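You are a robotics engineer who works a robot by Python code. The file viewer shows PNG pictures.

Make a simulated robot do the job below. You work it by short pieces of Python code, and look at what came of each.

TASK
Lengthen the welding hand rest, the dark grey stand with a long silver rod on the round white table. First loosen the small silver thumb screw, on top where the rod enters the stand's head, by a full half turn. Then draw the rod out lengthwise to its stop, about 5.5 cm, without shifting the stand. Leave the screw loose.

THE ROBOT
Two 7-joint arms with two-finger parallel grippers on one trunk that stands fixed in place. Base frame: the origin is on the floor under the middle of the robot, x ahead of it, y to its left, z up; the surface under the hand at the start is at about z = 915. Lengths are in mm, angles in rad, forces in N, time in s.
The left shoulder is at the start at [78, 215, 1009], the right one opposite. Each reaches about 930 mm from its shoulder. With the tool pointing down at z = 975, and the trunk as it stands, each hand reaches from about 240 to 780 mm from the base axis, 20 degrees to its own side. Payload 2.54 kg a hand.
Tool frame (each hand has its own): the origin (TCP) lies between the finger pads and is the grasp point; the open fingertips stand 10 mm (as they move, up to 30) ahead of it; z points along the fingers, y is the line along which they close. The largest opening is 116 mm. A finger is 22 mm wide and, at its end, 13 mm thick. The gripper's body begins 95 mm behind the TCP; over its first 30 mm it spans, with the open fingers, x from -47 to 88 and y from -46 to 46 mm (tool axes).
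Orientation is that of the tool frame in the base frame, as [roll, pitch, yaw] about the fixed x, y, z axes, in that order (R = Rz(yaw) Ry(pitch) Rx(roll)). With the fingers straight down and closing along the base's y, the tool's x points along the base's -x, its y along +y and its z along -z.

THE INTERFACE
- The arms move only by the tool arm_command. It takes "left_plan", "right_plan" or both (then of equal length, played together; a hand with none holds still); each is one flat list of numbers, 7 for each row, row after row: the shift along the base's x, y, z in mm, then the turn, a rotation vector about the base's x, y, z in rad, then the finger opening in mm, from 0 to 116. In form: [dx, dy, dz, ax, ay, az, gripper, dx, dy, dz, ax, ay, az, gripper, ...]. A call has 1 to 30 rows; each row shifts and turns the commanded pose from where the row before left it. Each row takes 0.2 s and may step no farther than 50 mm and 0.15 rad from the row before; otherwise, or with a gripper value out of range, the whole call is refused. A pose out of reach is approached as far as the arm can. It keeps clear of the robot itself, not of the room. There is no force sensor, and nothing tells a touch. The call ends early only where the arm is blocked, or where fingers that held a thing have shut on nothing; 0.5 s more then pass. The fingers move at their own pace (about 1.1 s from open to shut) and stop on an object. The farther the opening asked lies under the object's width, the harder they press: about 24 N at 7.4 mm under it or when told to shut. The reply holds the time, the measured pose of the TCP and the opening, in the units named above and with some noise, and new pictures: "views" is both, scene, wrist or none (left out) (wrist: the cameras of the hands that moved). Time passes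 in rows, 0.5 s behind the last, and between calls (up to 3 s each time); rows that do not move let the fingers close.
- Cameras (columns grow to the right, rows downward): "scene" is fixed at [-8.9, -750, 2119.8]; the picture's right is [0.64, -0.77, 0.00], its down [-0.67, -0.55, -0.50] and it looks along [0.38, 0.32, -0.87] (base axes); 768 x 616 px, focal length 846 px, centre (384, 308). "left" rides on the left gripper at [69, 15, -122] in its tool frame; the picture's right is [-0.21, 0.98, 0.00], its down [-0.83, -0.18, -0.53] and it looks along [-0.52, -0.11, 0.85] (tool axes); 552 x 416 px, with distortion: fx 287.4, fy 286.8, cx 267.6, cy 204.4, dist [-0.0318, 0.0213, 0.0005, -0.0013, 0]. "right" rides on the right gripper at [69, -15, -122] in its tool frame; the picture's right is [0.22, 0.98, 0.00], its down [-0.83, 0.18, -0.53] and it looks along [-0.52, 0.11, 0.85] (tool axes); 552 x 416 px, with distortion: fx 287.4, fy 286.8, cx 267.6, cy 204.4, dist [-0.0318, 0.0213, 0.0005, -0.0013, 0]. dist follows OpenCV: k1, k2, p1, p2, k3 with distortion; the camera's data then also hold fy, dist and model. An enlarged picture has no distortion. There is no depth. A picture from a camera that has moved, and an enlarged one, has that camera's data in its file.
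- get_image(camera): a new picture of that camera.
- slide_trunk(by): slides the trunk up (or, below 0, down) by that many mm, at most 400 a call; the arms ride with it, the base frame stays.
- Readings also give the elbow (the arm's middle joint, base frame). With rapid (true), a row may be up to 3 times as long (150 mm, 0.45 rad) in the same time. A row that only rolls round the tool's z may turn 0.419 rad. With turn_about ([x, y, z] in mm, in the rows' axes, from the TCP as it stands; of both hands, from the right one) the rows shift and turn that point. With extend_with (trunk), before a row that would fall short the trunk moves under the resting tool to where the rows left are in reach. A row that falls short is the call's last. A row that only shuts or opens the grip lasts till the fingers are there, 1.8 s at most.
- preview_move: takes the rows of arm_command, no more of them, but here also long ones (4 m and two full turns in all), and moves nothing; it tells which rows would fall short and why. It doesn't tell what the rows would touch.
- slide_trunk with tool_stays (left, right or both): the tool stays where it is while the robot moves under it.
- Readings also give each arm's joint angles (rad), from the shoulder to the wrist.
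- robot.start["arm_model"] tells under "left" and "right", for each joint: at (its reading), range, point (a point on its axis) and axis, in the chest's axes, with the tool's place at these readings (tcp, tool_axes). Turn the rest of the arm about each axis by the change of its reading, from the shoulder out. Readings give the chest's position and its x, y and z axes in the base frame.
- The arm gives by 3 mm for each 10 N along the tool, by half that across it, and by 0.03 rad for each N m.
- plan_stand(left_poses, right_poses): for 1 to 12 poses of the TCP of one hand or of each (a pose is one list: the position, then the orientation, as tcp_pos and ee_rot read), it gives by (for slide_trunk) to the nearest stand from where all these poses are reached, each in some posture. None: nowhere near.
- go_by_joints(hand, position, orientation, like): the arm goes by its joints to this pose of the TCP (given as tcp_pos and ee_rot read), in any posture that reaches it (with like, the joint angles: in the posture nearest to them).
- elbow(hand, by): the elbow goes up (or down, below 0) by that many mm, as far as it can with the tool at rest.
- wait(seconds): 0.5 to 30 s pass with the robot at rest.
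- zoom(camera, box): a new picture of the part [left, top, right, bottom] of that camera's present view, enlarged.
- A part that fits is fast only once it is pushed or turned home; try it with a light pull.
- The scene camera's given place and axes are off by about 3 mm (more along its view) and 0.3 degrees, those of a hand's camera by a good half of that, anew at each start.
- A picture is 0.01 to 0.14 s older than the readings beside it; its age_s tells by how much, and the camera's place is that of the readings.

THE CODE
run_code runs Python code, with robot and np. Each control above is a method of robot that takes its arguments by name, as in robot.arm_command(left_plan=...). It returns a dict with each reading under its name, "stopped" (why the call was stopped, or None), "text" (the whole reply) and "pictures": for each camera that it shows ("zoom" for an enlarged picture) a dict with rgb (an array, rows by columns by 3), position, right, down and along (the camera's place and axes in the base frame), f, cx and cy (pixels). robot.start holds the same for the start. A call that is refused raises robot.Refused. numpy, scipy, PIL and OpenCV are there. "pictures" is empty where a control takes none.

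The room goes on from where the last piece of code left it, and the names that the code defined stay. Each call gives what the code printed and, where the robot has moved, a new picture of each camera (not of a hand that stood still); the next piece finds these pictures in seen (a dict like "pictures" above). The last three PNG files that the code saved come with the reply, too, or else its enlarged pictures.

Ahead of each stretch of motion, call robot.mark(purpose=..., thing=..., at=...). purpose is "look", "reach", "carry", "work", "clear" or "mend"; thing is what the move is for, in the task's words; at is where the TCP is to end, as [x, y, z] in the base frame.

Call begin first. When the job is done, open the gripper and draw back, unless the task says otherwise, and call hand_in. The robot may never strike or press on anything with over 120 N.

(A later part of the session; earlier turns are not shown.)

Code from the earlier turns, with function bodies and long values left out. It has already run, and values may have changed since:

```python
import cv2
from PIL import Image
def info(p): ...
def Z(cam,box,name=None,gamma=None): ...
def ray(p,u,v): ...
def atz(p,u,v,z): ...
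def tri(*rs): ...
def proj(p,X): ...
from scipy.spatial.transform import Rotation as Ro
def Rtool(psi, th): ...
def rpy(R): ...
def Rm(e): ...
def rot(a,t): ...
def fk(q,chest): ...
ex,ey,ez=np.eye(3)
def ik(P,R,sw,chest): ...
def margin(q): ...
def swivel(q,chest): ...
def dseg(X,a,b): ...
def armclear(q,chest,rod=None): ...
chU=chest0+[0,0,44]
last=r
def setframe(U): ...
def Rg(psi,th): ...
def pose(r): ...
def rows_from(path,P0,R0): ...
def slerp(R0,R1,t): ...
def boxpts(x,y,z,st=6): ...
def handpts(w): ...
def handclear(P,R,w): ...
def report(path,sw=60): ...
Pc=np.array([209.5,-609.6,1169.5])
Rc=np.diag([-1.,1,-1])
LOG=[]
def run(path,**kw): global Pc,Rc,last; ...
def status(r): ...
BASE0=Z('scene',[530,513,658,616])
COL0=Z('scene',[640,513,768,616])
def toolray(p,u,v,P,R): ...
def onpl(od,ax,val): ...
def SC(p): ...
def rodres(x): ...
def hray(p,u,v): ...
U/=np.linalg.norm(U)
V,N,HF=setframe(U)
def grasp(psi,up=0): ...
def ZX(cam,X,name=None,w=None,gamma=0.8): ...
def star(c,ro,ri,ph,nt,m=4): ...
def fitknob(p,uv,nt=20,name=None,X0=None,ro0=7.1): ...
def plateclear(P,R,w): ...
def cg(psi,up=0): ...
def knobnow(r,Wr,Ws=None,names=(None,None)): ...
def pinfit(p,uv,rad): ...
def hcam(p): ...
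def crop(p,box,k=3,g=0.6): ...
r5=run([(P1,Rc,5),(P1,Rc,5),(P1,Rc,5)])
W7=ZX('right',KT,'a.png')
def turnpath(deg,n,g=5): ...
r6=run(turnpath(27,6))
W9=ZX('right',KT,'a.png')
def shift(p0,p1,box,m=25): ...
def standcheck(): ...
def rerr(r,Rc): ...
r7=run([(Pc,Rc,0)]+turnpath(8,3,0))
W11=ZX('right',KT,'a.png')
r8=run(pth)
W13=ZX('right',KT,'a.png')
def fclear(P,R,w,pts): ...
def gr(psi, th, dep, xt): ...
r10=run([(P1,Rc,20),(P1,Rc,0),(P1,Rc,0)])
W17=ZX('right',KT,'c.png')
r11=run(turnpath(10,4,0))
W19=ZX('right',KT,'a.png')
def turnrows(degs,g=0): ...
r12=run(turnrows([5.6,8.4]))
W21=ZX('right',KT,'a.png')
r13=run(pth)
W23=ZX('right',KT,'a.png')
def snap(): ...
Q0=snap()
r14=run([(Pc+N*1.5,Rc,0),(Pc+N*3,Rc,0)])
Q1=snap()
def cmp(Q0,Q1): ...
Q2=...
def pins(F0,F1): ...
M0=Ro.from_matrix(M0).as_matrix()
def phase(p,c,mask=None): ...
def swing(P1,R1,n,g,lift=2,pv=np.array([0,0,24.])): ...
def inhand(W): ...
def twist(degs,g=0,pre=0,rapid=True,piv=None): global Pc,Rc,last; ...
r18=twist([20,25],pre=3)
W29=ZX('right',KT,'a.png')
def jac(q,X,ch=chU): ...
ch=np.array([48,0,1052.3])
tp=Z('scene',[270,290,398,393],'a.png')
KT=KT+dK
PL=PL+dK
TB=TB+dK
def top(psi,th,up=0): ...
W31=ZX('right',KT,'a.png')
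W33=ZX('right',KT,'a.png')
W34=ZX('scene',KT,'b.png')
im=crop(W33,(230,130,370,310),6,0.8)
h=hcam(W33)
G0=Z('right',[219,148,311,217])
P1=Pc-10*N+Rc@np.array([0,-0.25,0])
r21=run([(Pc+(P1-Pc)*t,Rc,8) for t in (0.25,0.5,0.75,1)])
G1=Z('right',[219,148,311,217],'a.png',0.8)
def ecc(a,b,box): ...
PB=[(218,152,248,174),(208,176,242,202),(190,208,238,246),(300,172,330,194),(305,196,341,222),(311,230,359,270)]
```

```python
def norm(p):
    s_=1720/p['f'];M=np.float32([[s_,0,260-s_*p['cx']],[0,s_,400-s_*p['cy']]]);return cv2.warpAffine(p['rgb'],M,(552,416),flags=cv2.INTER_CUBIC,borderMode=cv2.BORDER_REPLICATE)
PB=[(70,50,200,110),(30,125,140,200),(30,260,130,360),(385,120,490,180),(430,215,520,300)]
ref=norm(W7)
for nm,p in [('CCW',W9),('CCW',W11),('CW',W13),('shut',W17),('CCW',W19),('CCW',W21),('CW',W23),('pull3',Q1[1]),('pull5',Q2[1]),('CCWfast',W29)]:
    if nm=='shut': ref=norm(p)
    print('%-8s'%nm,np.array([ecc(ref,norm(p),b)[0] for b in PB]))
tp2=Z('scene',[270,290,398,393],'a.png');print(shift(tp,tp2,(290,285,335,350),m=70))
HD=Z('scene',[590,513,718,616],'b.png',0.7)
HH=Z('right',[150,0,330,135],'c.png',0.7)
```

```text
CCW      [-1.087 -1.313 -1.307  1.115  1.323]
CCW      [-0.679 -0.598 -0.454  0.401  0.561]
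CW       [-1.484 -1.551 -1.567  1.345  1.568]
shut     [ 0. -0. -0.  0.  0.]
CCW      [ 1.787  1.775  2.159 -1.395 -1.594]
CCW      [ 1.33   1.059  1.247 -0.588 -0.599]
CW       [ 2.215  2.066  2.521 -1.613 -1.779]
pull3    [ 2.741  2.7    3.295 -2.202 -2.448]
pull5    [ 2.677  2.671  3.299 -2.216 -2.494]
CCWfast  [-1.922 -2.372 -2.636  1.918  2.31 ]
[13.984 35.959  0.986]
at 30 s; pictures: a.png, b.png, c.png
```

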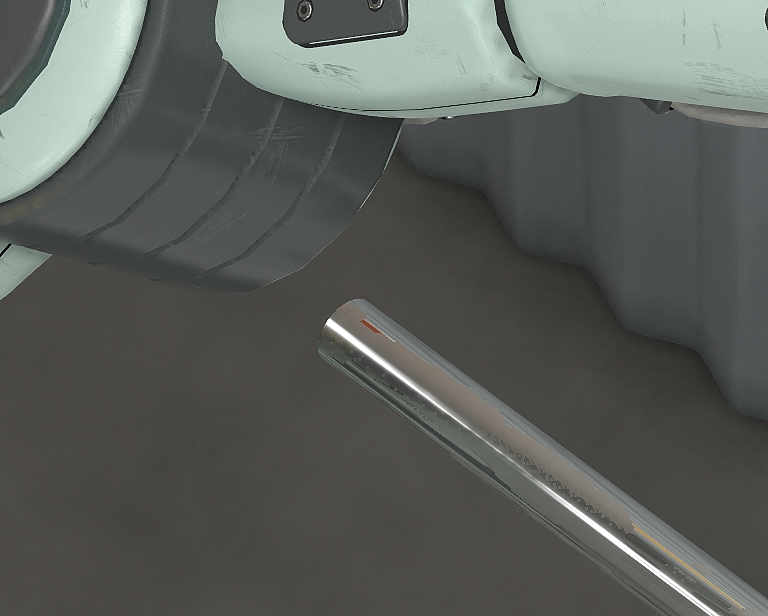

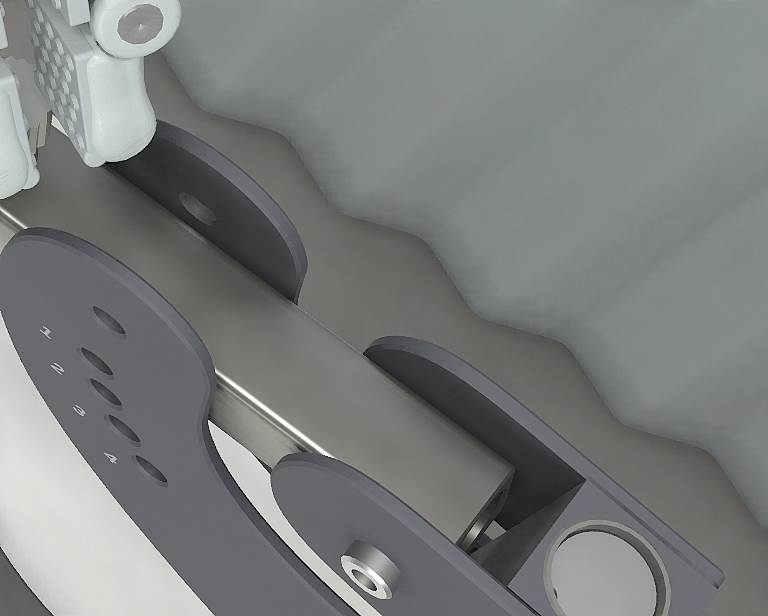

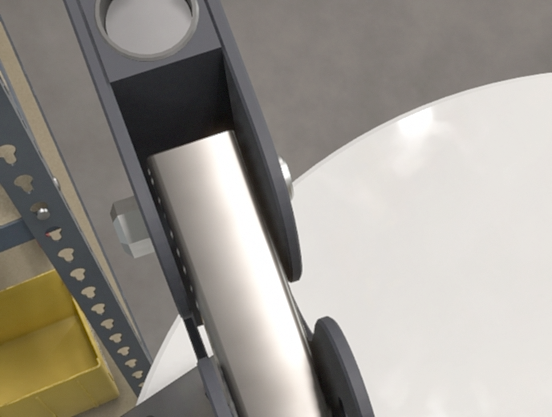

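```python
bolt=onpl(hray(SC(HD),366,577),0,-20);print('bolt',bolt,onpl(hray(SC(HD),366,577),2,-35.8))
PIV=KT+HF@np.array([0,onpl(hray(SC(HD),366,577),2,-35.8)[1],-35.8])
Qz=rot(ez,np.radians(0.33));U=Qz@U;V,N,HF=setframe(U)
tipw=KT-35.8*N+408*U
for dg in (2,2.5,3): print(dg,np.diff(proj(SC(tp),[tipw,PIV+rot(V,-np.radians(dg))@(tipw-PIV)]),axis=0))
```

```text
bolt [-20.    -85.42  -26.549] [-16.855 -84.536 -35.8  ]
2 [[15.684 45.893]]
2.5 [[19.835 57.411]]
3 [[24.075 68.946]]
at 30 s; pictures: none, as the robot has not moved
```

```python
KT_un,N_un,U_un=KT.copy(),N.copy(),U.copy()
Qt=rot(V,-np.radians(1.58));KT=PIV+Qt@(KT-PIV);TB=(TB-PIV)@Qt.T+PIV;U=Qt@U;V,N,HF=setframe(U)
A0=KT-35.8*N+9.3*U;ROD=[A0,A0+400*U]
RP=np.array([[8*np.sin(a),y,-35.8+8*np.cos(a)] for a in np.linspace(-1.5,1.5,13) for y in range(9,120,2)])@HF.T+KT
ZT=28.7
def dg(lam,gam=38,e=5,th=0,x0=0,sgn=1,back=0):
    l,g,t=np.radians([lam,gam,th]);h=np.cos(l)*V+np.sin(l)*U;et=np.cross(N,h)
    c=-np.cos(g)*h+np.sin(g)*N;m=np.sin(g)*h+np.cos(g)*N
    zt=-(np.cos(t)*m+np.sin(t)*et);yt=sgn*c;R=np.stack([np.cross(yt,zt),yt,zt],1)
    low=KT+7*h-11*N;w=14*np.cos(g)+11*np.sin(g)
    return low-R@np.array([x0,-sgn*w/2,ZT-e+back]),R
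for lam in (45,50,55,60,70,90,110,130,140,150,160):
    P,R=dg(lam);qs=[q for q in ik(P,R,np.radians(60),chU) if margin(q)>0]
    print(lam,['%.1f'%fclear(P-1.6*R[:,2],R,w,X) for w in (17.8,24) for X in (PL,TB,RP)],round(np.linalg.norm(P-235*R[:,2]-chU-[30,-215,0])),qs[0] if qs else None)
```

```text
45 ['8.1', '3.5', '5.2', '8.9', '3.3', '3.8'] 654 [ 2.378  0.286  1.508  0.773  0.173  1.492 -0.434]
50 ['8.9', '3.6', '5.0', '9.9', '3.4', '3.3'] 642 [ 2.382  0.232  1.502  0.875  0.197  1.399 -0.524]
55 ['9.8', '3.6', '4.9', '10.8', '3.5', '3.1'] 630 [ 2.388  0.185  1.494  0.964  0.228  1.314 -0.619]
60 ['9.5', '3.8', '4.9', '10.6', '3.7', '3.0'] 618 [ 2.393  0.145  1.484  1.043  0.267  1.238 -0.721]
70 ['8.5', '4.2', '4.9', '9.0', '4.2', '3.0'] 597 [ 2.404  0.082  1.456  1.174 -2.77  -1.108  2.194]
90 ['9.0', '5.8', '4.9', '9.0', '5.8', '3.0'] 563 [ 2.421  0.021  1.374  1.355 -2.455 -0.971  1.639]
110 ['8.5', '4.1', '4.9', '9.1', '4.1', '3.0'] 547 [ 2.431  0.044  1.264  1.432 -2.095 -1.037  1.052]
130 ['8.8', '3.5', '5.0', '9.8', '3.3', '3.3'] 552 [ 2.448  0.142  1.155  1.406 -1.84  -1.252  0.588]
140 ['7.3', '3.5', '5.4', '7.7', '3.3', '4.3'] 563 [ 2.464  0.21   1.109  1.354 -1.758 -1.381  0.411]
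150 ['5.9', '3.6', '6.5', '5.9', '3.5', '6.2'] 578 [ 2.488  0.286  1.07   1.276 -1.699 -1.511  0.264]
160 ['4.2', '4.0', '8.1', '4.2', '4.0', '8.0'] 597 [ 2.519  0.367  1.037  1.173 -1.656 -1.634  0.143]
at 30 s; pictures: none, as the robot has not moved
```

```python
def track(q,P,R,n=12,Wt=np.ones(7)):
    p0,R0,_,_=fk(q,ch);q=q.copy()
    for i in range(1,n+1):
        Pt=p0+(P-p0)*i/n;Rt=slerp(R0,R,i/n)
        for _ in range(2):
            p,Rr,_,_=fk(q,ch);J=jac(q,p,ch)*Wt;e=np.r_[(Pt-p)/1000,Ro.from_matrix(Rt@Rr.T).as_rotvec()]
            q+=Wt*(J.T@np.linalg.solve(J@J.T+1e-6*np.eye(6),e))
    return q
for (a0,b0,c0),(a,b,c) in zip(LOG[:-1],LOG[1:]):
    q=track(np.array(c0['right_joint angles']),a,b);print('%.0f/%.0f'%(np.degrees(swivel(q,ch)),np.degrees(swivel(np.array(c['right_joint angles']),ch))),end=' ')
def predict(path):
    q=np.array(last['right_joint angles']);o=[]
    for P,R,g in path:
        q=track(q,P,R,3);o.append((int(np.degrees(swivel(q,ch))),int(armclear(q,ch)),round(margin(q),2)))
    print(o,q)
BIAS=np.array([0.7,0.9,0.3]);L0=47
P1,R1=dg(L0,back=20);P1=P1+BIAS
pv=np.array([0,0,27.]);Pl=Pc+16*N
pth=[(Pc+6*N,Rc,8),(Pl,Rc,8)];a=Pl+Rc@pv;b=P1+R1@pv;n=12
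for i in range(1,n+1):
    t=i/n;t=0.75*t+0.25*(3*t*t-2*t**3);R=slerp(Rc,R1,t);pth.append((a+(b-a)*t+N*7*np.sin(np.pi*t)-R@pv,R,24))
KP=np.array([[rr*np.cos(a_),rr*np.sin(a_),zz] for a_ in np.linspace(0,6.28,24) for rr,zz in ((7,0),(3.5,0),(7,-5),(7,-11))])@HF.T+KT
print();print([round(min(fclear(a_-BIAS-1.6*b_[:,2],b_,w,X) for X in (KP,PL) for w in (g,)),1) for a_,b_,g in pth],np.degrees(Ro.from_matrix(R1@Rc.T).magnitude()))
full=pth+[dg(L0)+(24,)]+[dg(l)+(0,) for l in range(L0+7,150,7)]
predict(full)
print(robot.preview_move(right_plan=rows_from(full,Pc,Rc))['text'])
```

```text
81/81 83/83 83/83 74/73 69/69 73/73 69/69 69/69 64/64 57/57 63/63 63/63 63/63 63/63 51/50 68/69 47/46 76/77 77/77 77/77 
[0.1, 10.0, 11.3, 11.3, 11.4, 11.5, 11.5, 11.5, 11.2, 10.6, 10.1, 10.0, 10.6, 11.7] 79.6729468173432
[(76, 71, 0.38), (76, 74, 0.35), (76, 73, 0.33), (76, 71, 0.32), (76, 70, 0.3), (76, 68, 0.29), (77, 66, 0.29), (77, 64, 0.3), (77, 62, 0.32), (78, 60, 0.34), (78, 60, 0.37), (78, 59, 0.4), (78, 59, 0.43), (77, 60, 0.46), (76, 56, 0.51), (74, 73, 0.61), (71, 91, 0.55), (67, 109, 0.5), (63, 107, 0.46), (58, 105, 0.43), (52, 105, 0.41), (45, 105, 0.39), (39, 106, 0.31), (32, 108, 0.23), (25, 111, 0.14), (18, 114, 0.06), (11, 118, -0.01), (5, 121, -0.07), (0, 124, -0.13)] [ 3.098  0.17   1.817  1.318  0.407  0.942 -2.394]
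every row is in reach
at 30 s; pictures: scene
```

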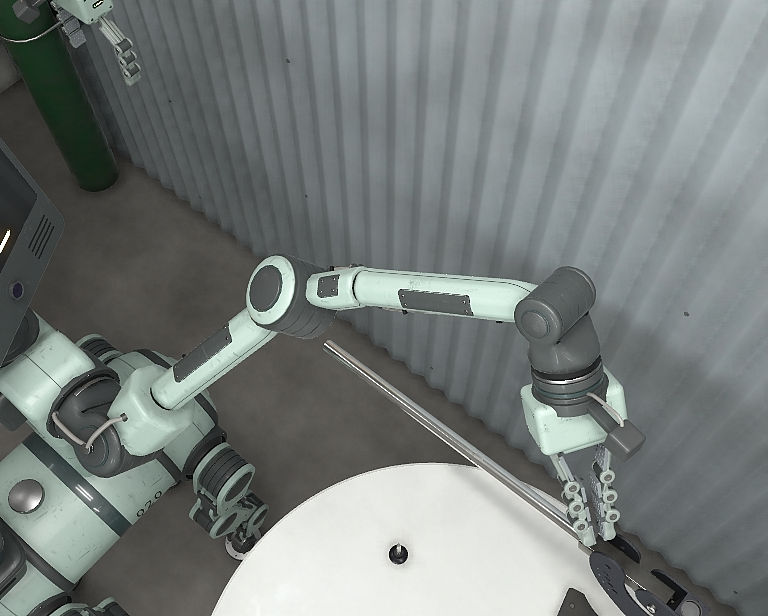

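```python
robot.mark(purpose='mend',thing='thumb screw',at=list(map(float,dg(L0)[0])))
r22=run(pth)
W37=ZX('right',KT-6*N,'a.png');W38=ZX('scene',KT,'b.png')
knobnow(r22,W37,W38,names=('c.png',None));standcheck()
tp3=Z('scene',[270,290,398,393]);print(shift(tp,tp3,(290,285,335,350),m=70))
```

```text
t 33.4 stopped None P [ 319.7 -738.8 1288.9] err [-0.309 -2.001 -0.438] fkerr [-0.466 -1.617 -1.204] rot err [0.004 0.    0.001] w 23.9
  q [ 2.29   0.281  1.286  0.754  0.426  1.546 -0.559] sw 76 clear 62 chest [  47.8   -0.8 1051.8]
hand: off [0.724 0.679 0.   ] uv [307.925 239.854] r 7.205 ph 6.4 score 0.507 in tool [-0.934  2.601 38.182] cam [  69.491  -15.654 -121.357] dir [  16.713 -135.42 ]
scene: off [-0.11   0.075  0.   ] r 7.024 ph 1.1 score 1.143
px shift (0.23 / 0.17 mm each): base [-2.397 -1.554  0.998] plate [-2.013 -1.1    0.999] column [-1.987 -3.575  0.997]
[ 7.023 68.067  0.851]
at 33 s; pictures: scene, right, a.png, b.png, c.png
```

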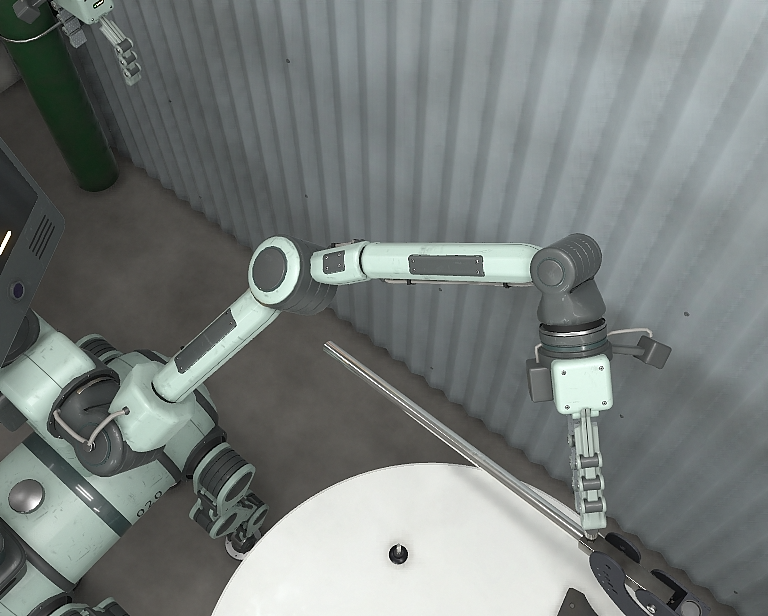

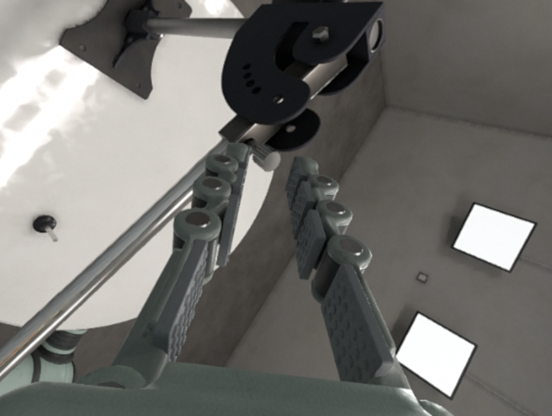

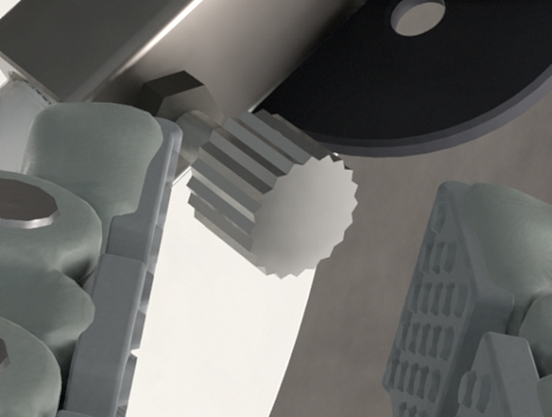

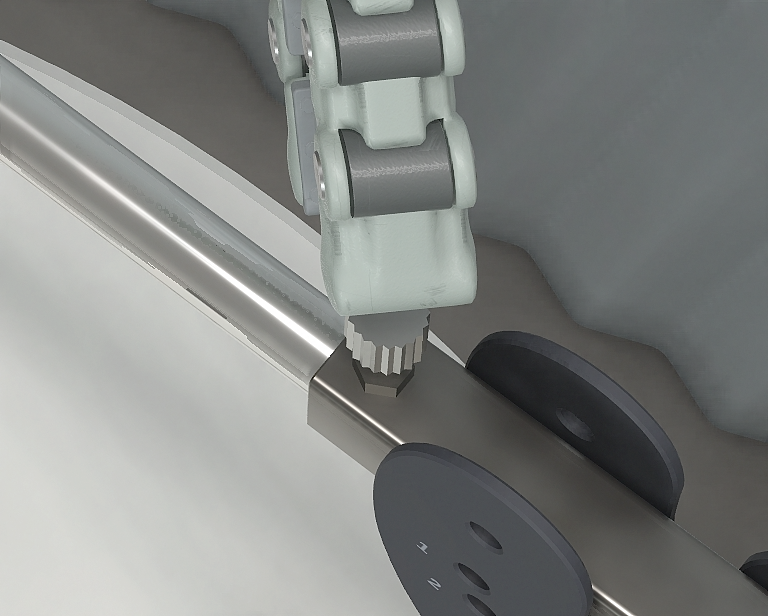

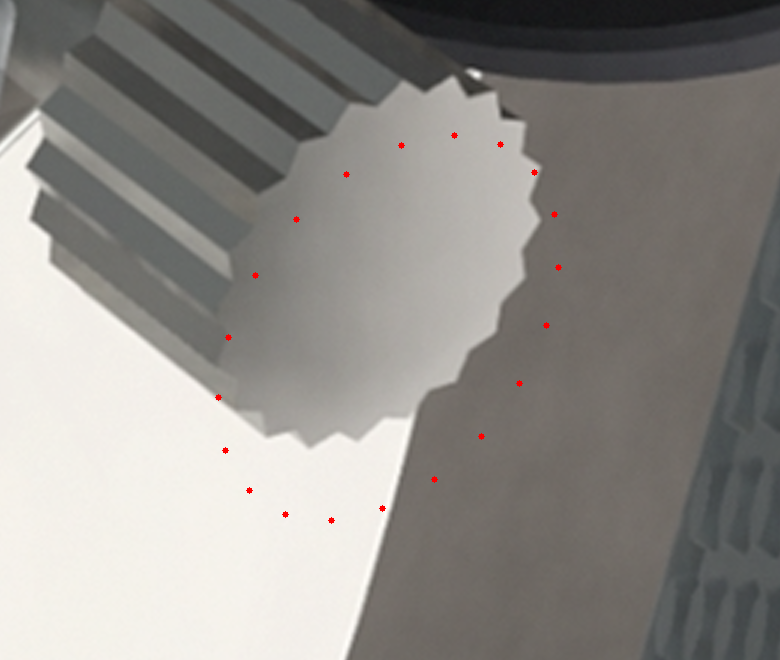

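```python
print(proj(W37,KT),shift(tp2,tp3,(300,300,380,390),m=20))
f=fitknob(W37,(305,217),name='c.png');print(f,(f['c']-KT)@HF)
fs=fitknob(SC(W38),proj(SC(W38),KT)[0])
t_=tri(ray(W37,*f['uv']),ray(SC(W38),*fs['uv']));print((t_[0]-KT)@HF,t_[1])
h=hcam(W37)
for nm,uv,x in [('R+',(441,183),11),('R-',(384,384),-11),('L+',(183,125),11)]: print(nm,onpl(ray(h,*uv),0,x))
want=Rc.T@(KT+BIAS-Pc);print('want',want)
for xx in (-1,0,1,2): print(onpl(ray(h,*f['uv']),0,xx))
# upper finger in the scene: barrel ends
for uv in [(352,178),(450,167),(335,300),(476,290)]:
    print(uv,onpl(toolray(SC(W38),*uv,Pc-BIAS,Rc),1,31 if uv[1]<200 else 22))
print(Rc.T@(W37['position']-Pc+BIAS),Rc.T@(pose(r22)[0]-Pc+BIAS))
im=crop(W37,(120,50,380,290),4,0.7)
for zz,rr in ((-11,7),(-11,3),(-18,3),(-23.5,3)):
    for w in proj(W37,f['c']+np.array([[rr*np.cos(a_),rr*np.sin(a_),zz] for a_ in np.linspace(0,6.28,21)])@HF.T): cv2.circle(im,(int((w[0]-120)*4),int((w[1]-50)*4)),2,(255,0,0),-1)
Image.fromarray(im).save('a.png')
```

```text
[[315.211 239.47 ]] [2.652 3.87  0.575]
{'c': array([ 302.604, -762.007, 1264.97 ]), 'uv': array([304.015, 217.803]), 'r': np.float64(6.986), 'ph': np.float64(1.5), 'score': np.float64(2.223)} [ 3.501 -0.157  0.   ]
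[ 0.875 -0.137 -2.096] [0.7288317584905366, 0.7288317584902303]
R+ [11.    13.211 28.383]
R- [-11.     13.309  28.458]
L+ [ 11.    -11.304  29.502]
want [-0.     3.386 39.342]
[-1.     3.007 42.008]
[ 0.     2.751 39.677]
[ 1.     2.496 37.346]
[ 2.     2.24  35.015]
(352, 178) [-7.175 31.    -0.098]
(450, 167) [ 8.554 31.    -0.228]
(335, 300) [-10.835  22.     26.211]
(476, 290) [12.113 22.    27.014]
[  70.625  -15.398 -120.778] [1.038 0.109 0.543]
at 33 s; pictures: c.png, a.png
```

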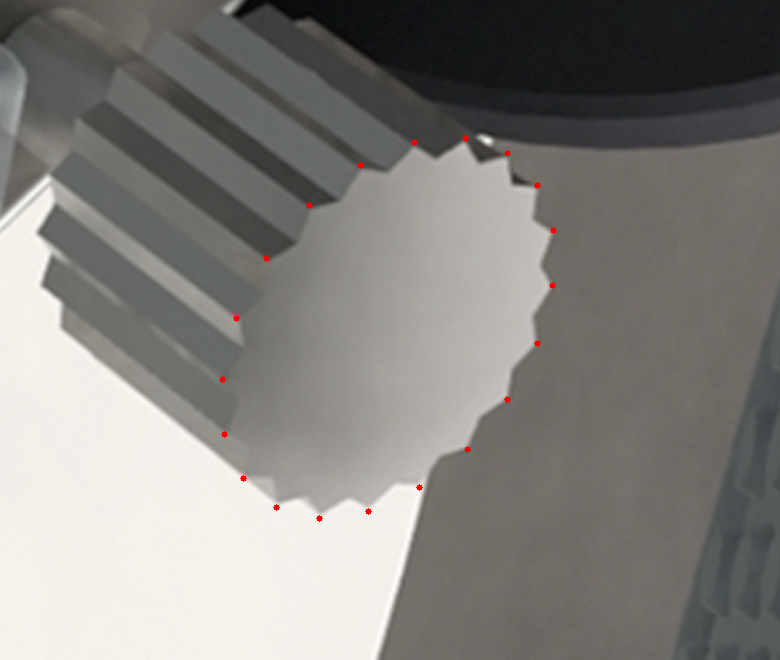

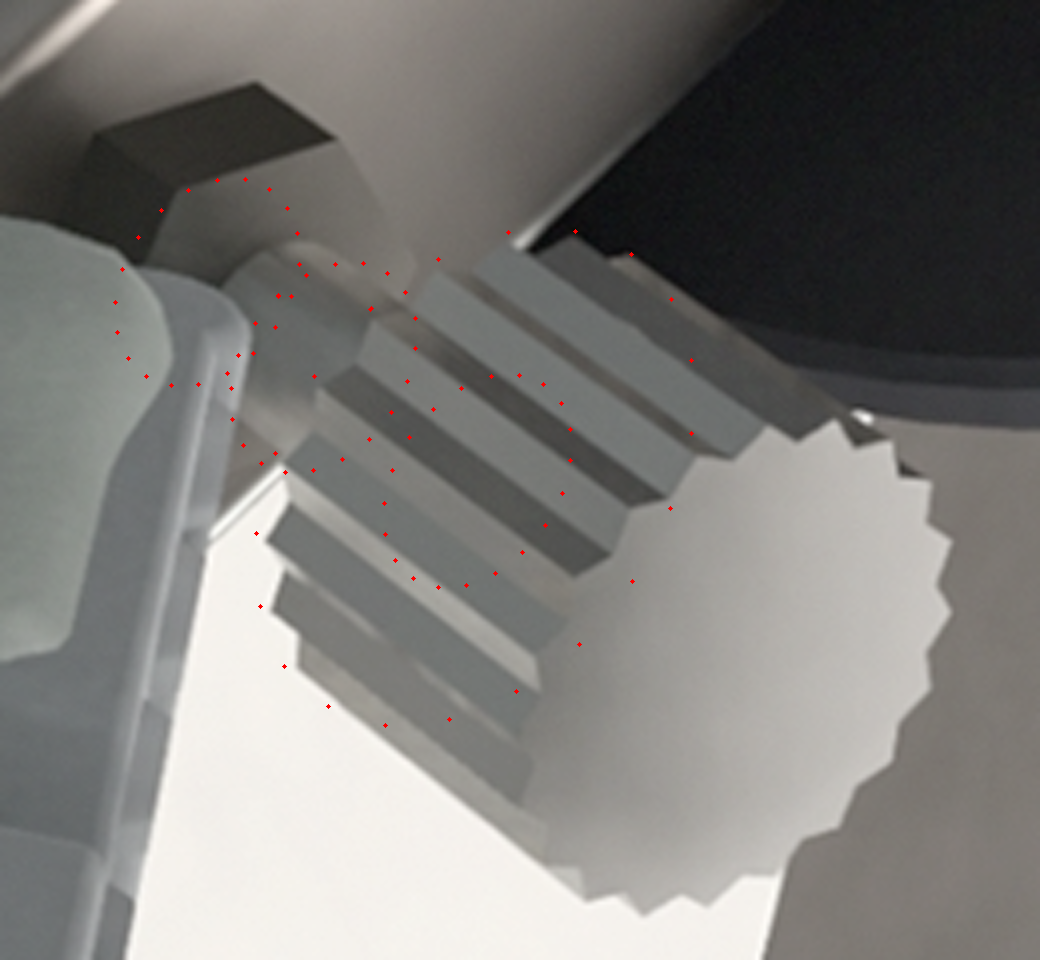

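```python
BIAS=BIAS+Rc@np.array([-0.5,-1.15,1.0]);print(BIAS)
P1=dg(L0)[0]+BIAS
r23=run([(Pc+(P1-Pc)*t,Rc,24) for t in (0.25,0.6,0.87,1)])
BX=[222,135,314,204]
def knobH(name=None,guess=None,zname=None):
    W=Z('right',BX,zname,0.8)
    if guess is None: guess=proj(hcam(W),Rc.T@(KT+BIAS-Pc)+[0,0.75,0.3])[0]
    f=max((fitknob(W,np.array(guess)+d) for d in ([0,0],[6,0],[-6,0],[0,7],[0,-7])),key=lambda f:f['score'])
    f=fitknob(W,f['uv'],name=name);print('knob uv',f['uv'],'guess',guess,'ph',f['ph'],'score',f['score'],'r',f['r'],'hand',onpl(ray(hcam(W),*f['uv']),0,0));return W,f
W39,f39=knobH('c.png',zname='a.png');W40=ZX('scene',KT,'b.png');standcheck();print(Rc.T@(KT+BIAS-Pc))
```

```text
[ 0.55   1.136 -1.279]
t 34.4 stopped None P [ 311.5 -748.  1273.7] err [ 0.924  0.035 -0.561] fkerr [-0.502 -1.16  -1.3  ] rot err [ 0.004 -0.004 -0.001] w 23.9
  q [ 2.274  0.278  1.293  0.822  0.436  1.485 -0.572] sw 75 clear 59 chest [  48.    -0.7 1051.8]
knob uv [317.138 253.149] guess [314.707 256.78 ] ph 1.5 score 1.624 r 6.989 hand [ 0.     4.328 20.281]
px shift (0.23 / 0.17 mm each): base [-2.394 -1.551  0.998] plate [-2.015 -1.097  0.999] column [-1.989 -3.578  0.997]
[-0.     3.386 19.342]
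at 34 s; pictures: scene, right, a.png, c.png, b.png
```

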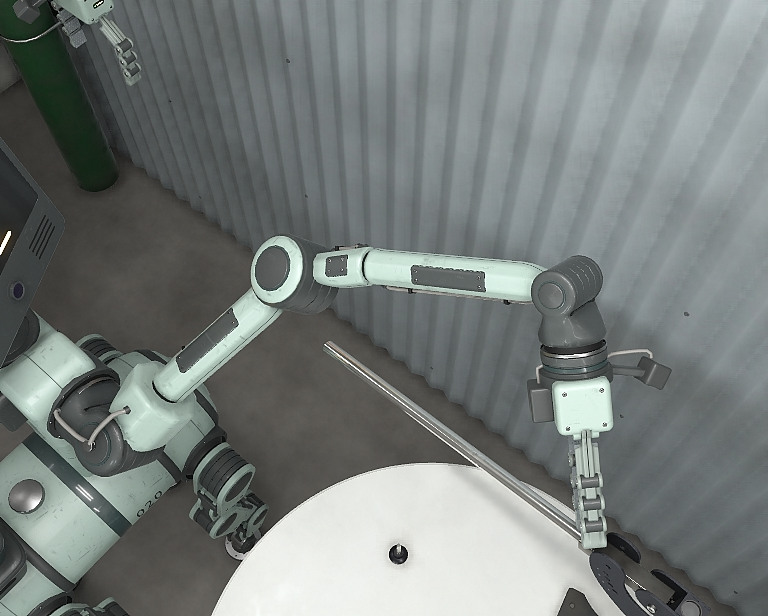

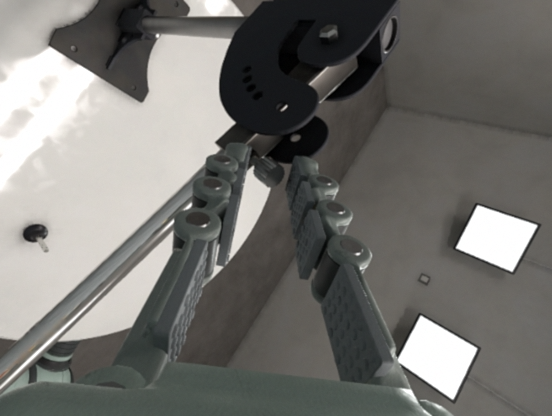

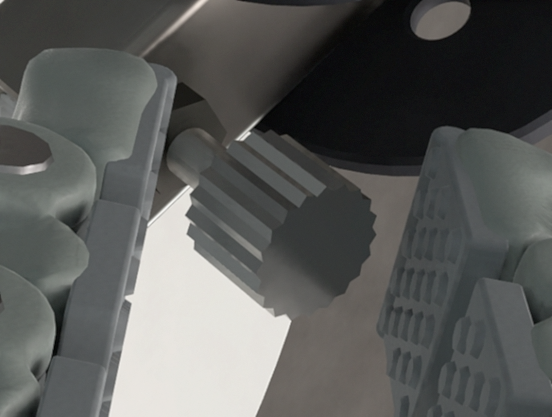

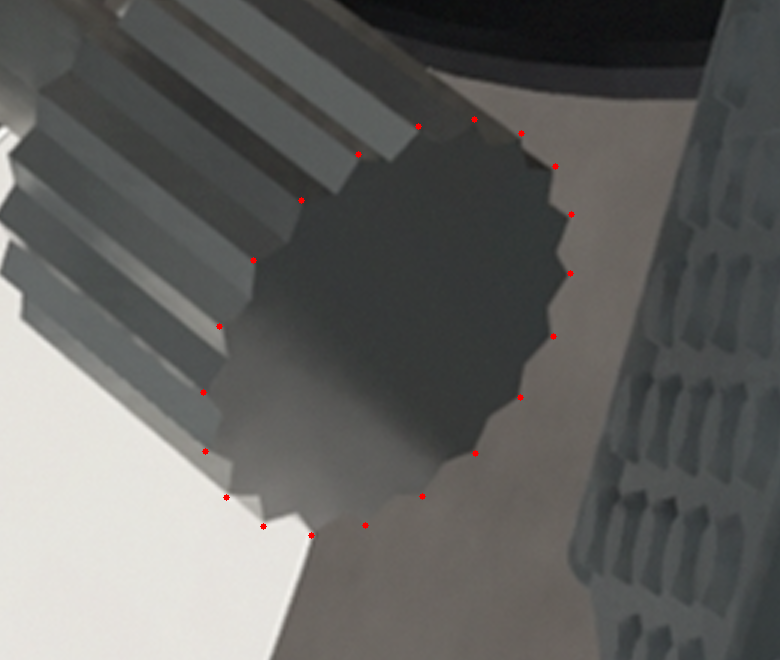

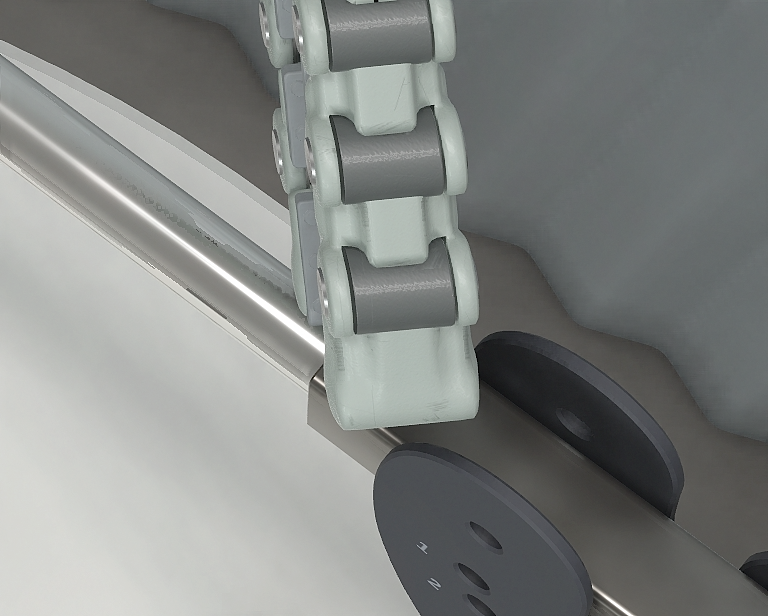

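```python
P1=Pc+Rc@np.array([0,0.2,0.4]);BIAS=BIAS+Rc@np.array([0,0.2,0.4])
robot.mark(purpose='work',thing='thumb screw',at=list(map(float,P1)))
r24=run([(P1,Rc,24),(P1,Rc,0),(P1,Rc,0)])
W41,f41=knobH(zname='a.png');standcheck()
r25=twist([0.4]*15,rapid=False)
W42,f42=knobH('c.png',zname='b.png');standcheck();print(rerr(r25,Rc))
```

```text
t 35.7 stopped None P [ 311.3 -747.9 1273.5] err [ 1.024  0.443 -0.635] fkerr [-0.86  -0.828 -1.657] rot err [ 0.004 -0.004 -0.001] w 17.2
  q [ 2.274  0.278  1.293  0.824  0.436  1.485 -0.572] sw 75 clear 59 chest [  47.9   -0.7 1051.8]
knob uv [318.364 253.422] guess [314.707 256.78 ] ph 1.3 score 1.588 r 6.969 hand [ 0.     4.444 20.274]
px shift (0.23 / 0.17 mm each): base [-2.425 -1.52   0.998] plate [-2.062 -1.04   0.999] column [-2.    -3.551  0.997]
t 38.9 stopped None P [ 308.6 -748.3 1272.9] err [-0.583 -1.    -1.028] fkerr [-1.105 -1.493 -1.225] rot err [ 0.003 -0.005 -0.005] w 17.2
  q [ 2.283  0.222  1.312  0.929  0.443  1.386 -0.677] sw 73 clear 72 chest [  48.1   -0.8 1051.8]
knob uv [317.279 257.694] guess [314.707 256.78 ] ph 2.4 score 1.705 r 6.984 hand [ 0.     4.321 19.36 ]
px shift (0.23 / 0.17 mm each): base [-2.222 -1.489  0.998] plate [-2.121 -0.956  0.999] column [-1.742 -3.471  0.997]
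(array([ 0.004, -0.003, -0.007]), array([ 0.004, -0.003, -0.006]))
at 39 s; pictures: scene, right, a.png, b.png, c.png
```

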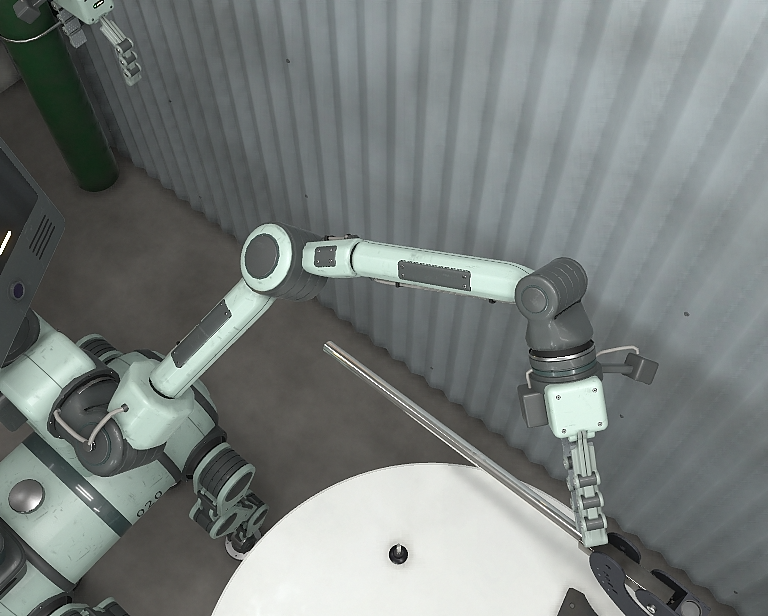

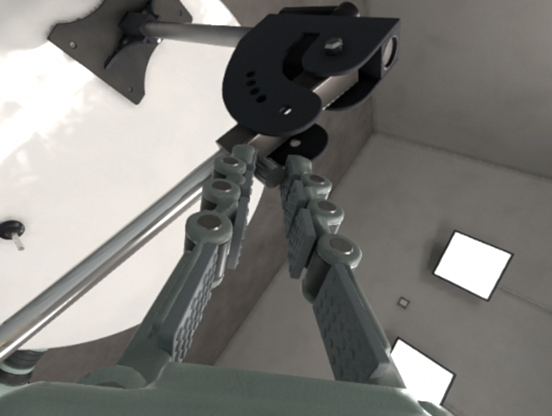

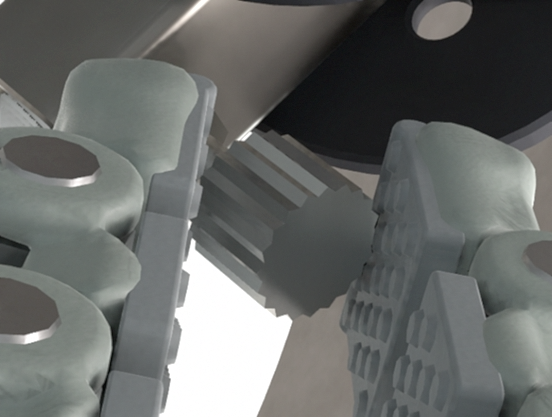

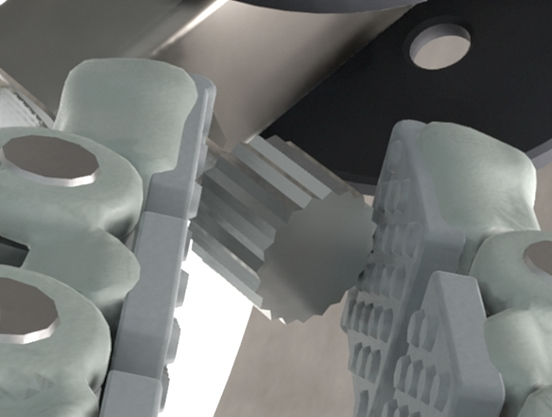

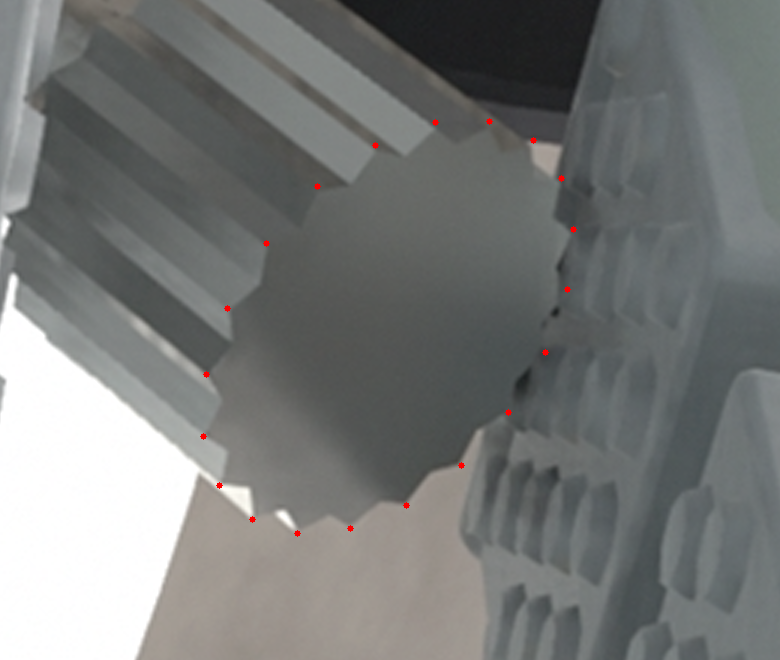

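```python
import time
LAM=L0+6;TOT=2.4-0.25;PH=2.4;GU=f42['uv']
def step(rate,n=30,name=None,zname=None):
    global LAM,TOT,PH,GU
    t0=last['time'];w0=time.time();r=twist([rate]*n,rapid=False);w1=time.time();LAM+=rate*n
    W,f=knobH(name,GU,zname);GU=f['uv'];d=(f['ph']-PH+3)%18-3;PH=f['ph'];TOT+=d
    print('>> hand +%.1f (at %.1f) knob +%.1f total %.1f in %.1f s; wall %.1f + %.1f'%(rate*n,LAM,d,TOT,r['time']-t0,w1-w0,time.time()-w1),rerr(r,Rc)[0])
    return d
step(0.1);step(0.1,name='c.png',zname='b.png');standcheck()
```

```text
t 45.1 stopped None P [ 309.1 -748.2 1273.5] err [ 0.504 -1.379 -0.334] fkerr [-0.569 -0.974 -1.741] rot err [-0.001 -0.003  0.001] w 17.2
  q [ 2.29   0.187  1.325  0.993  0.45   1.325 -0.738] sw 72 clear 81 chest [  48.1   -0.9 1051.7]
knob uv [317.14 258.28] guess [317.279 257.694] ph 3.2 score 1.599 r 7.033 hand [ 0.     4.305 19.236]
>> hand +3.0 (at 56.0) knob +0.8 total 3.0 in 6.2 s; wall 9.7 + 2.8 [ 0.    -0.005  0.   ]
t 51.2 stopped None P [ 308.6 -747.9 1273.3] err [ 0.616 -1.526 -0.447] fkerr [-0.968 -0.973 -1.427] rot err [-0.003 -0.005  0.001] w 17.2
  q [ 2.299  0.161  1.335  1.042  0.456  1.276 -0.791] sw 71 clear 89 chest [  48.1   -0.9 1051.8]
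knob uv [317.106 260.017] guess [317.14 258.28] ph 4.1 score 1.756 r 6.89 hand [ 0.     4.294 18.883]
>> hand +3.0 (at 59.0) knob +0.9 total 3.8 in 6.1 s; wall 8.1 + 3.0 [-0.003 -0.006 -0.003]
px shift (0.23 / 0.17 mm each): base [-2.236 -1.411  0.998] plate [-2.407 -0.626  0.998] column [-1.894 -3.366  0.997]
at 51 s; pictures: scene, right, b.png, c.png
```

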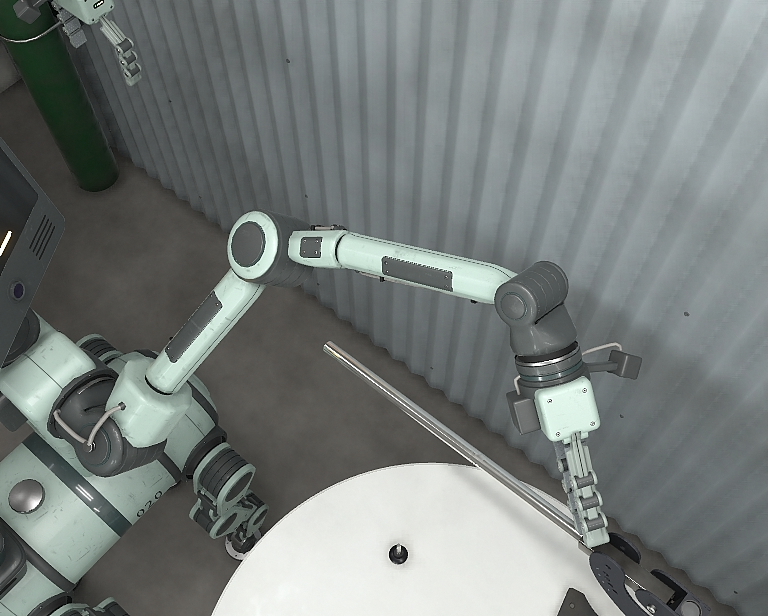

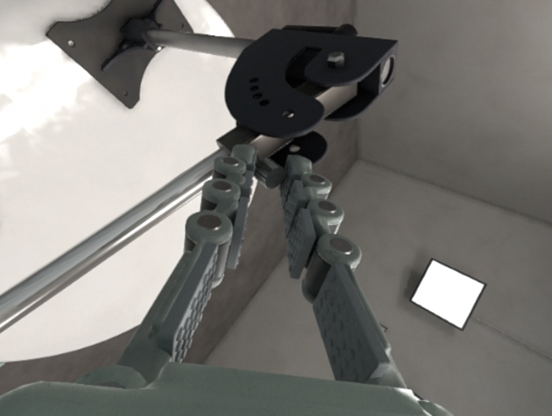

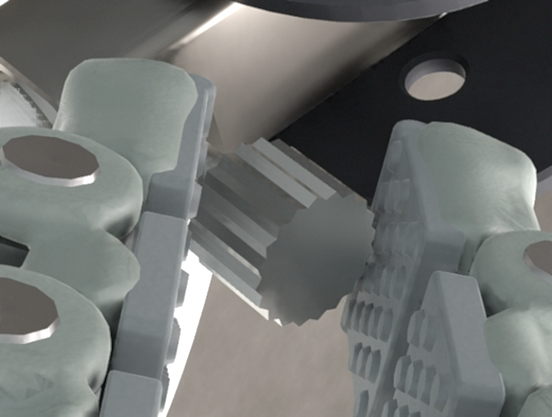

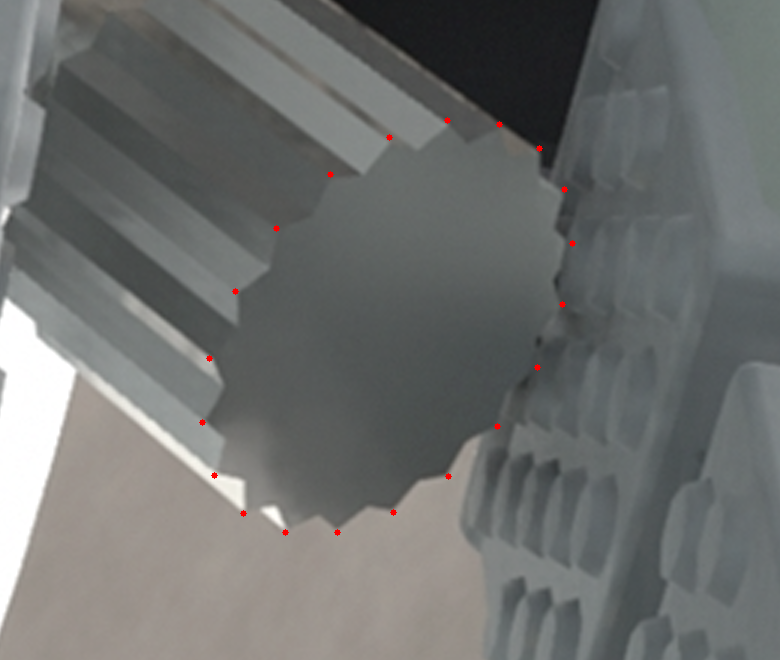

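```python
TIPREF=Z('scene',[270,290,398,393])
def tippos(p):
    g=cv2.GaussianBlur(p['rgb'].astype(np.float32).mean(2),(0,0),1.0);gy,gx=np.gradient(g);return dict(rgb=np.repeat(np.minimum(np.hypot(gx,gy),6)[...,None],3,2))
def stand():
    b=Z('scene',[530,513,658,616]);c=Z('scene',[640,513,768,616]);t=Z('scene',[270,290,398,393])
    return shift(BASE0,b,(190,430,360,590)),shift(COL0,c,(230,470,440,590)),shift(tippos(tp2),tippos(t),(305,285,385,375),m=45)
import io,contextlib
def step(rate,n=30,name=None,zname=None):
    global LAM,TOT,PH,GU
    t0=last['time']
    with contextlib.redirect_stdout(io.StringIO()):
        r=twist([rate]*n,rapid=False);LAM+=rate*n
        W,f=knobH(name,GU,zname)
    GU=f['uv'];d=(f['ph']-PH+3)%18-3;PH=f['ph'];TOT+=d;st=stand();q=np.array(r['right_joint angles'])
    print('t %.0f lam %.1f knob +%.1f (%.0f%%) total %.1f sc %.2f uv %s w %.1f | fk %s | base %s col %s tip %s | sw %.0f m %.2f'%(r['time'],LAM,d,100*d/(rate*n),TOT,f['score'],f['uv'].round(0),r['right_width'],(fk(q,ch)[0]-Pc).round(1),st[0][:2].round(1),st[1][:2].round(1),st[2].round(1),np.degrees(swivel(q,ch)),margin(q)),r['stopped'] or '')
    HIST.append((r['time'],LAM,TOT,W))
    return d,f,st,r
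HIST=[]
for i in range(4):
    d,f,st,r=step(0.22,name='c.png',zname='b.png')
    if d>4.5 or r['stopped'] or f['score']<1.1: break
```

```text
t 58 lam 65.6 knob +0.8 (12%) total 4.7 sc 1.74 uv [316. 261.] w 17.2 | fk [-0.4 -1.2 -0.5] | base [-2.5 -1.5] col [-2.1 -3.2] tip [1.4 7.9 0.8] | sw 67 m 0.51 
t 64 lam 72.2 knob +0.7 (11%) total 5.3 sc 1.71 uv [316. 262.] w 17.2 | fk [ 0.1  0.1 -0.7] | base [-5.3 -0.2] col [-4.2 -2.7] tip [-7.5 14.6  0.9] | sw 64 m 0.47 
t 70 lam 78.8 knob +1.1 (17%) total 6.5 sc 1.79 uv [317. 260.] w 16.9 | fk [-1.2 -0.4 -0.9] | base [-5.3 -0.1] col [-4.3 -2.6] tip [-8.  14.9  0.9] | sw 59 m 0.44 
t 77 lam 85.4 knob +1.3 (20%) total 7.8 sc 1.94 uv [317. 260.] w 17.3 | fk [-1.9 -0.6  0.1] | base [-5.5 -0.1] col [-4.4 -2.5] tip [-8.4 15.8  0.9] | sw 54 m 0.41
at 77 s; pictures: scene, right, b.png, c.png
```

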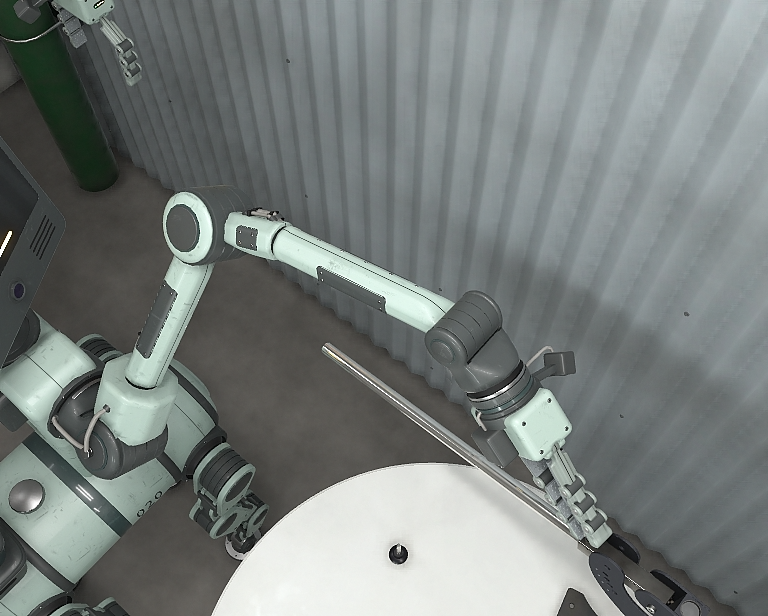

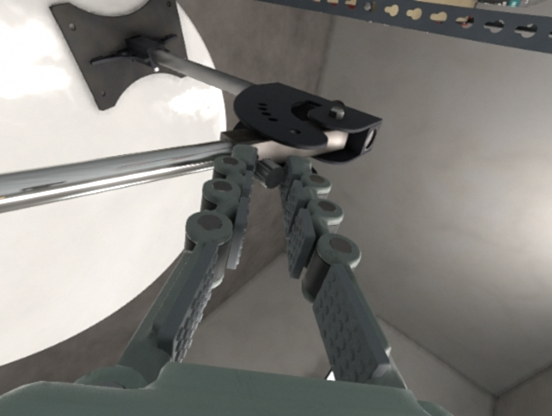

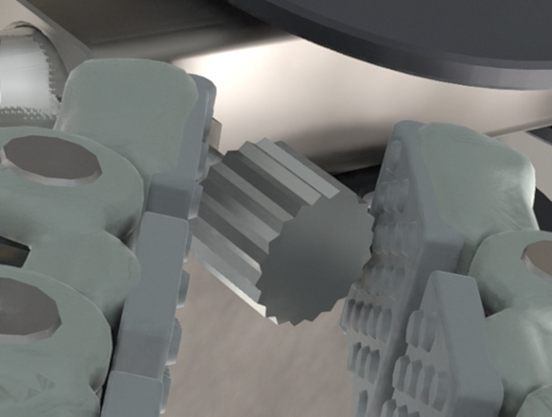

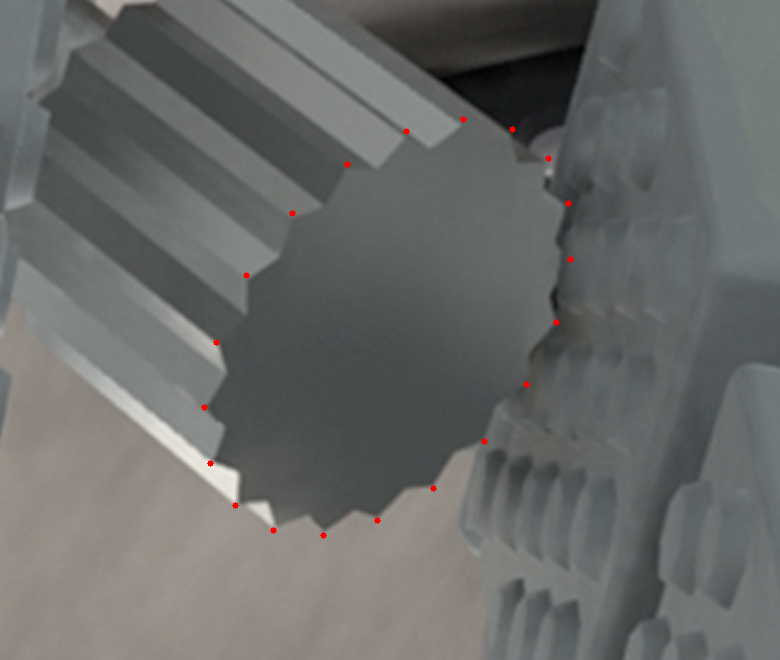

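```python
def twist(degs,g=0,pre=0,rapid=False,sh=np.zeros(3)):
    global Pc,Rc,last,BIAS
    C_=KT+BIAS-6*N;rows=[0,0,0,0,0,0,g]*pre
    for dd in degs: rows+=list(map(float,sh/len(degs)))+list(map(float,N*np.radians(dd)))+[g]
    Q=rot(N,np.radians(sum(degs)));P1=C_+Q@(Pc-C_)+sh
    robot.mark(purpose='work',thing='thumb screw',at=list(map(float,P1)))
    kw=dict(rapid=True) if rapid else {}
    r=robot.arm_command(right_plan=rows,turn_about=list(map(float,C_-Pc)),**kw)
    BIAS=BIAS+sh;Pc,Rc=P1,Q@Rc;last=r;LOG.append((Pc,Rc,r));status(r);return r
def cmdcam(W,Rc_=None,Pc_=None):
    Rc_=Rc if Rc_ is None else Rc_;Pc_=Pc-BIAS if Pc_ is None else Pc_
    p=dict(W);M=Rc_@M0;p.update(right=M[:,0],down=M[:,1],along=M[:,2],position=Pc_+Rc_@np.array([69.1,-14.9,-121.4]));return p
def step(rate,n=30,name=None,zname=None,sh=np.zeros(3),reps=1):
    global LAM,TOT,PH,GU,PHC
    t0=last['time']
    with contextlib.redirect_stdout(io.StringIO()):
        for _ in range(reps):
            r=twist([rate]*n,sh=sh/reps);LAM+=rate*n
            if r['stopped']: break
    W=Z('right',BX,zname,0.8);f=fitknob(W,GU);f=fitknob(W,f['uv'],name=name);fc=fitknob(cmdcam(W),f['uv'])
    GU=f['uv'];d=(f['ph']-PH+3)%18-3;PH=f['ph'];TOT+=d;st=stand();q=np.array(r['right_joint angles'])
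    dc=(fc['ph']-PHC+3)%18-3;PHC=fc['ph'];a=rate*n*reps
    print('t %.0f lam %.1f +%.1f/%.1f (%.0f%%, %.2f/s) total %.1f sc %.2f uv %s w %.1f | fk %s | base %s col %s tip %s | sw %.0f m %.2f'%(r['time'],LAM,d,dc,100*dc/a,dc/(r['time']-t0),TOT,f['score'],f['uv'].round(1),r['right_width'],(fk(q,ch)[0]-Pc).round(1),st[0][:2].round(1),st[1][:2].round(1),st[2].round(1),np.degrees(swivel(q,ch)),margin(q)),r['stopped'] or '')
    HIST.append((r['time'],LAM,TOT,W))
    return dc,f,st,r
PHC=fitknob(cmdcam(HIST[-1][3]),GU)['ph']
step(0.05,sh=np.array([-0.5,0.5,1.0]))
for i in range(3): step(0.05,name='c.png',zname='b.png')
```

```text
t 83 lam 86.9 +1.1/0.5 (33%, 0.08/s) total 8.8 sc 1.91 uv [316.9 259.8] w 17.3 | fk [-0.2 -0.7 -1.8] | base [-5.5 -0.3] col [-4.2 -2.5] tip [-8.9 15.7  0.9] | sw 52 m 0.40 
t 89 lam 88.4 +0.7/0.9 (60%, 0.15/s) total 9.6 sc 1.88 uv [316.7 259.8] w 17.3 | fk [-0.6 -0.9 -1.5] | base [-5.6 -0.2] col [-4.3 -2.4] tip [-9.9 15.3  0.9] | sw 51 m 0.40 
t 95 lam 89.9 +1.0/0.9 (60%, 0.15/s) total 10.6 sc 1.85 uv [316.6 260.1] w 17.3 | fk [-0.8 -0.5 -2. ] | base [-5.6 -0.2] col [-4.4 -2.4] tip [-10.   15.8   0.9] | sw 50 m 0.40 
t 101 lam 91.4 +0.9/0.8 (53%, 0.13/s) total 11.4 sc 1.83 uv [316.5 260.2] w 17.3 | fk [-0.2 -0.9 -2.2] | base [-5.9 -0. ] col [-4.8 -2.6] tip [-11.2  17.1   0.9] | sw 48 m 0.39
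at 101 s; pictures: scene, right, b.png, c.png
```

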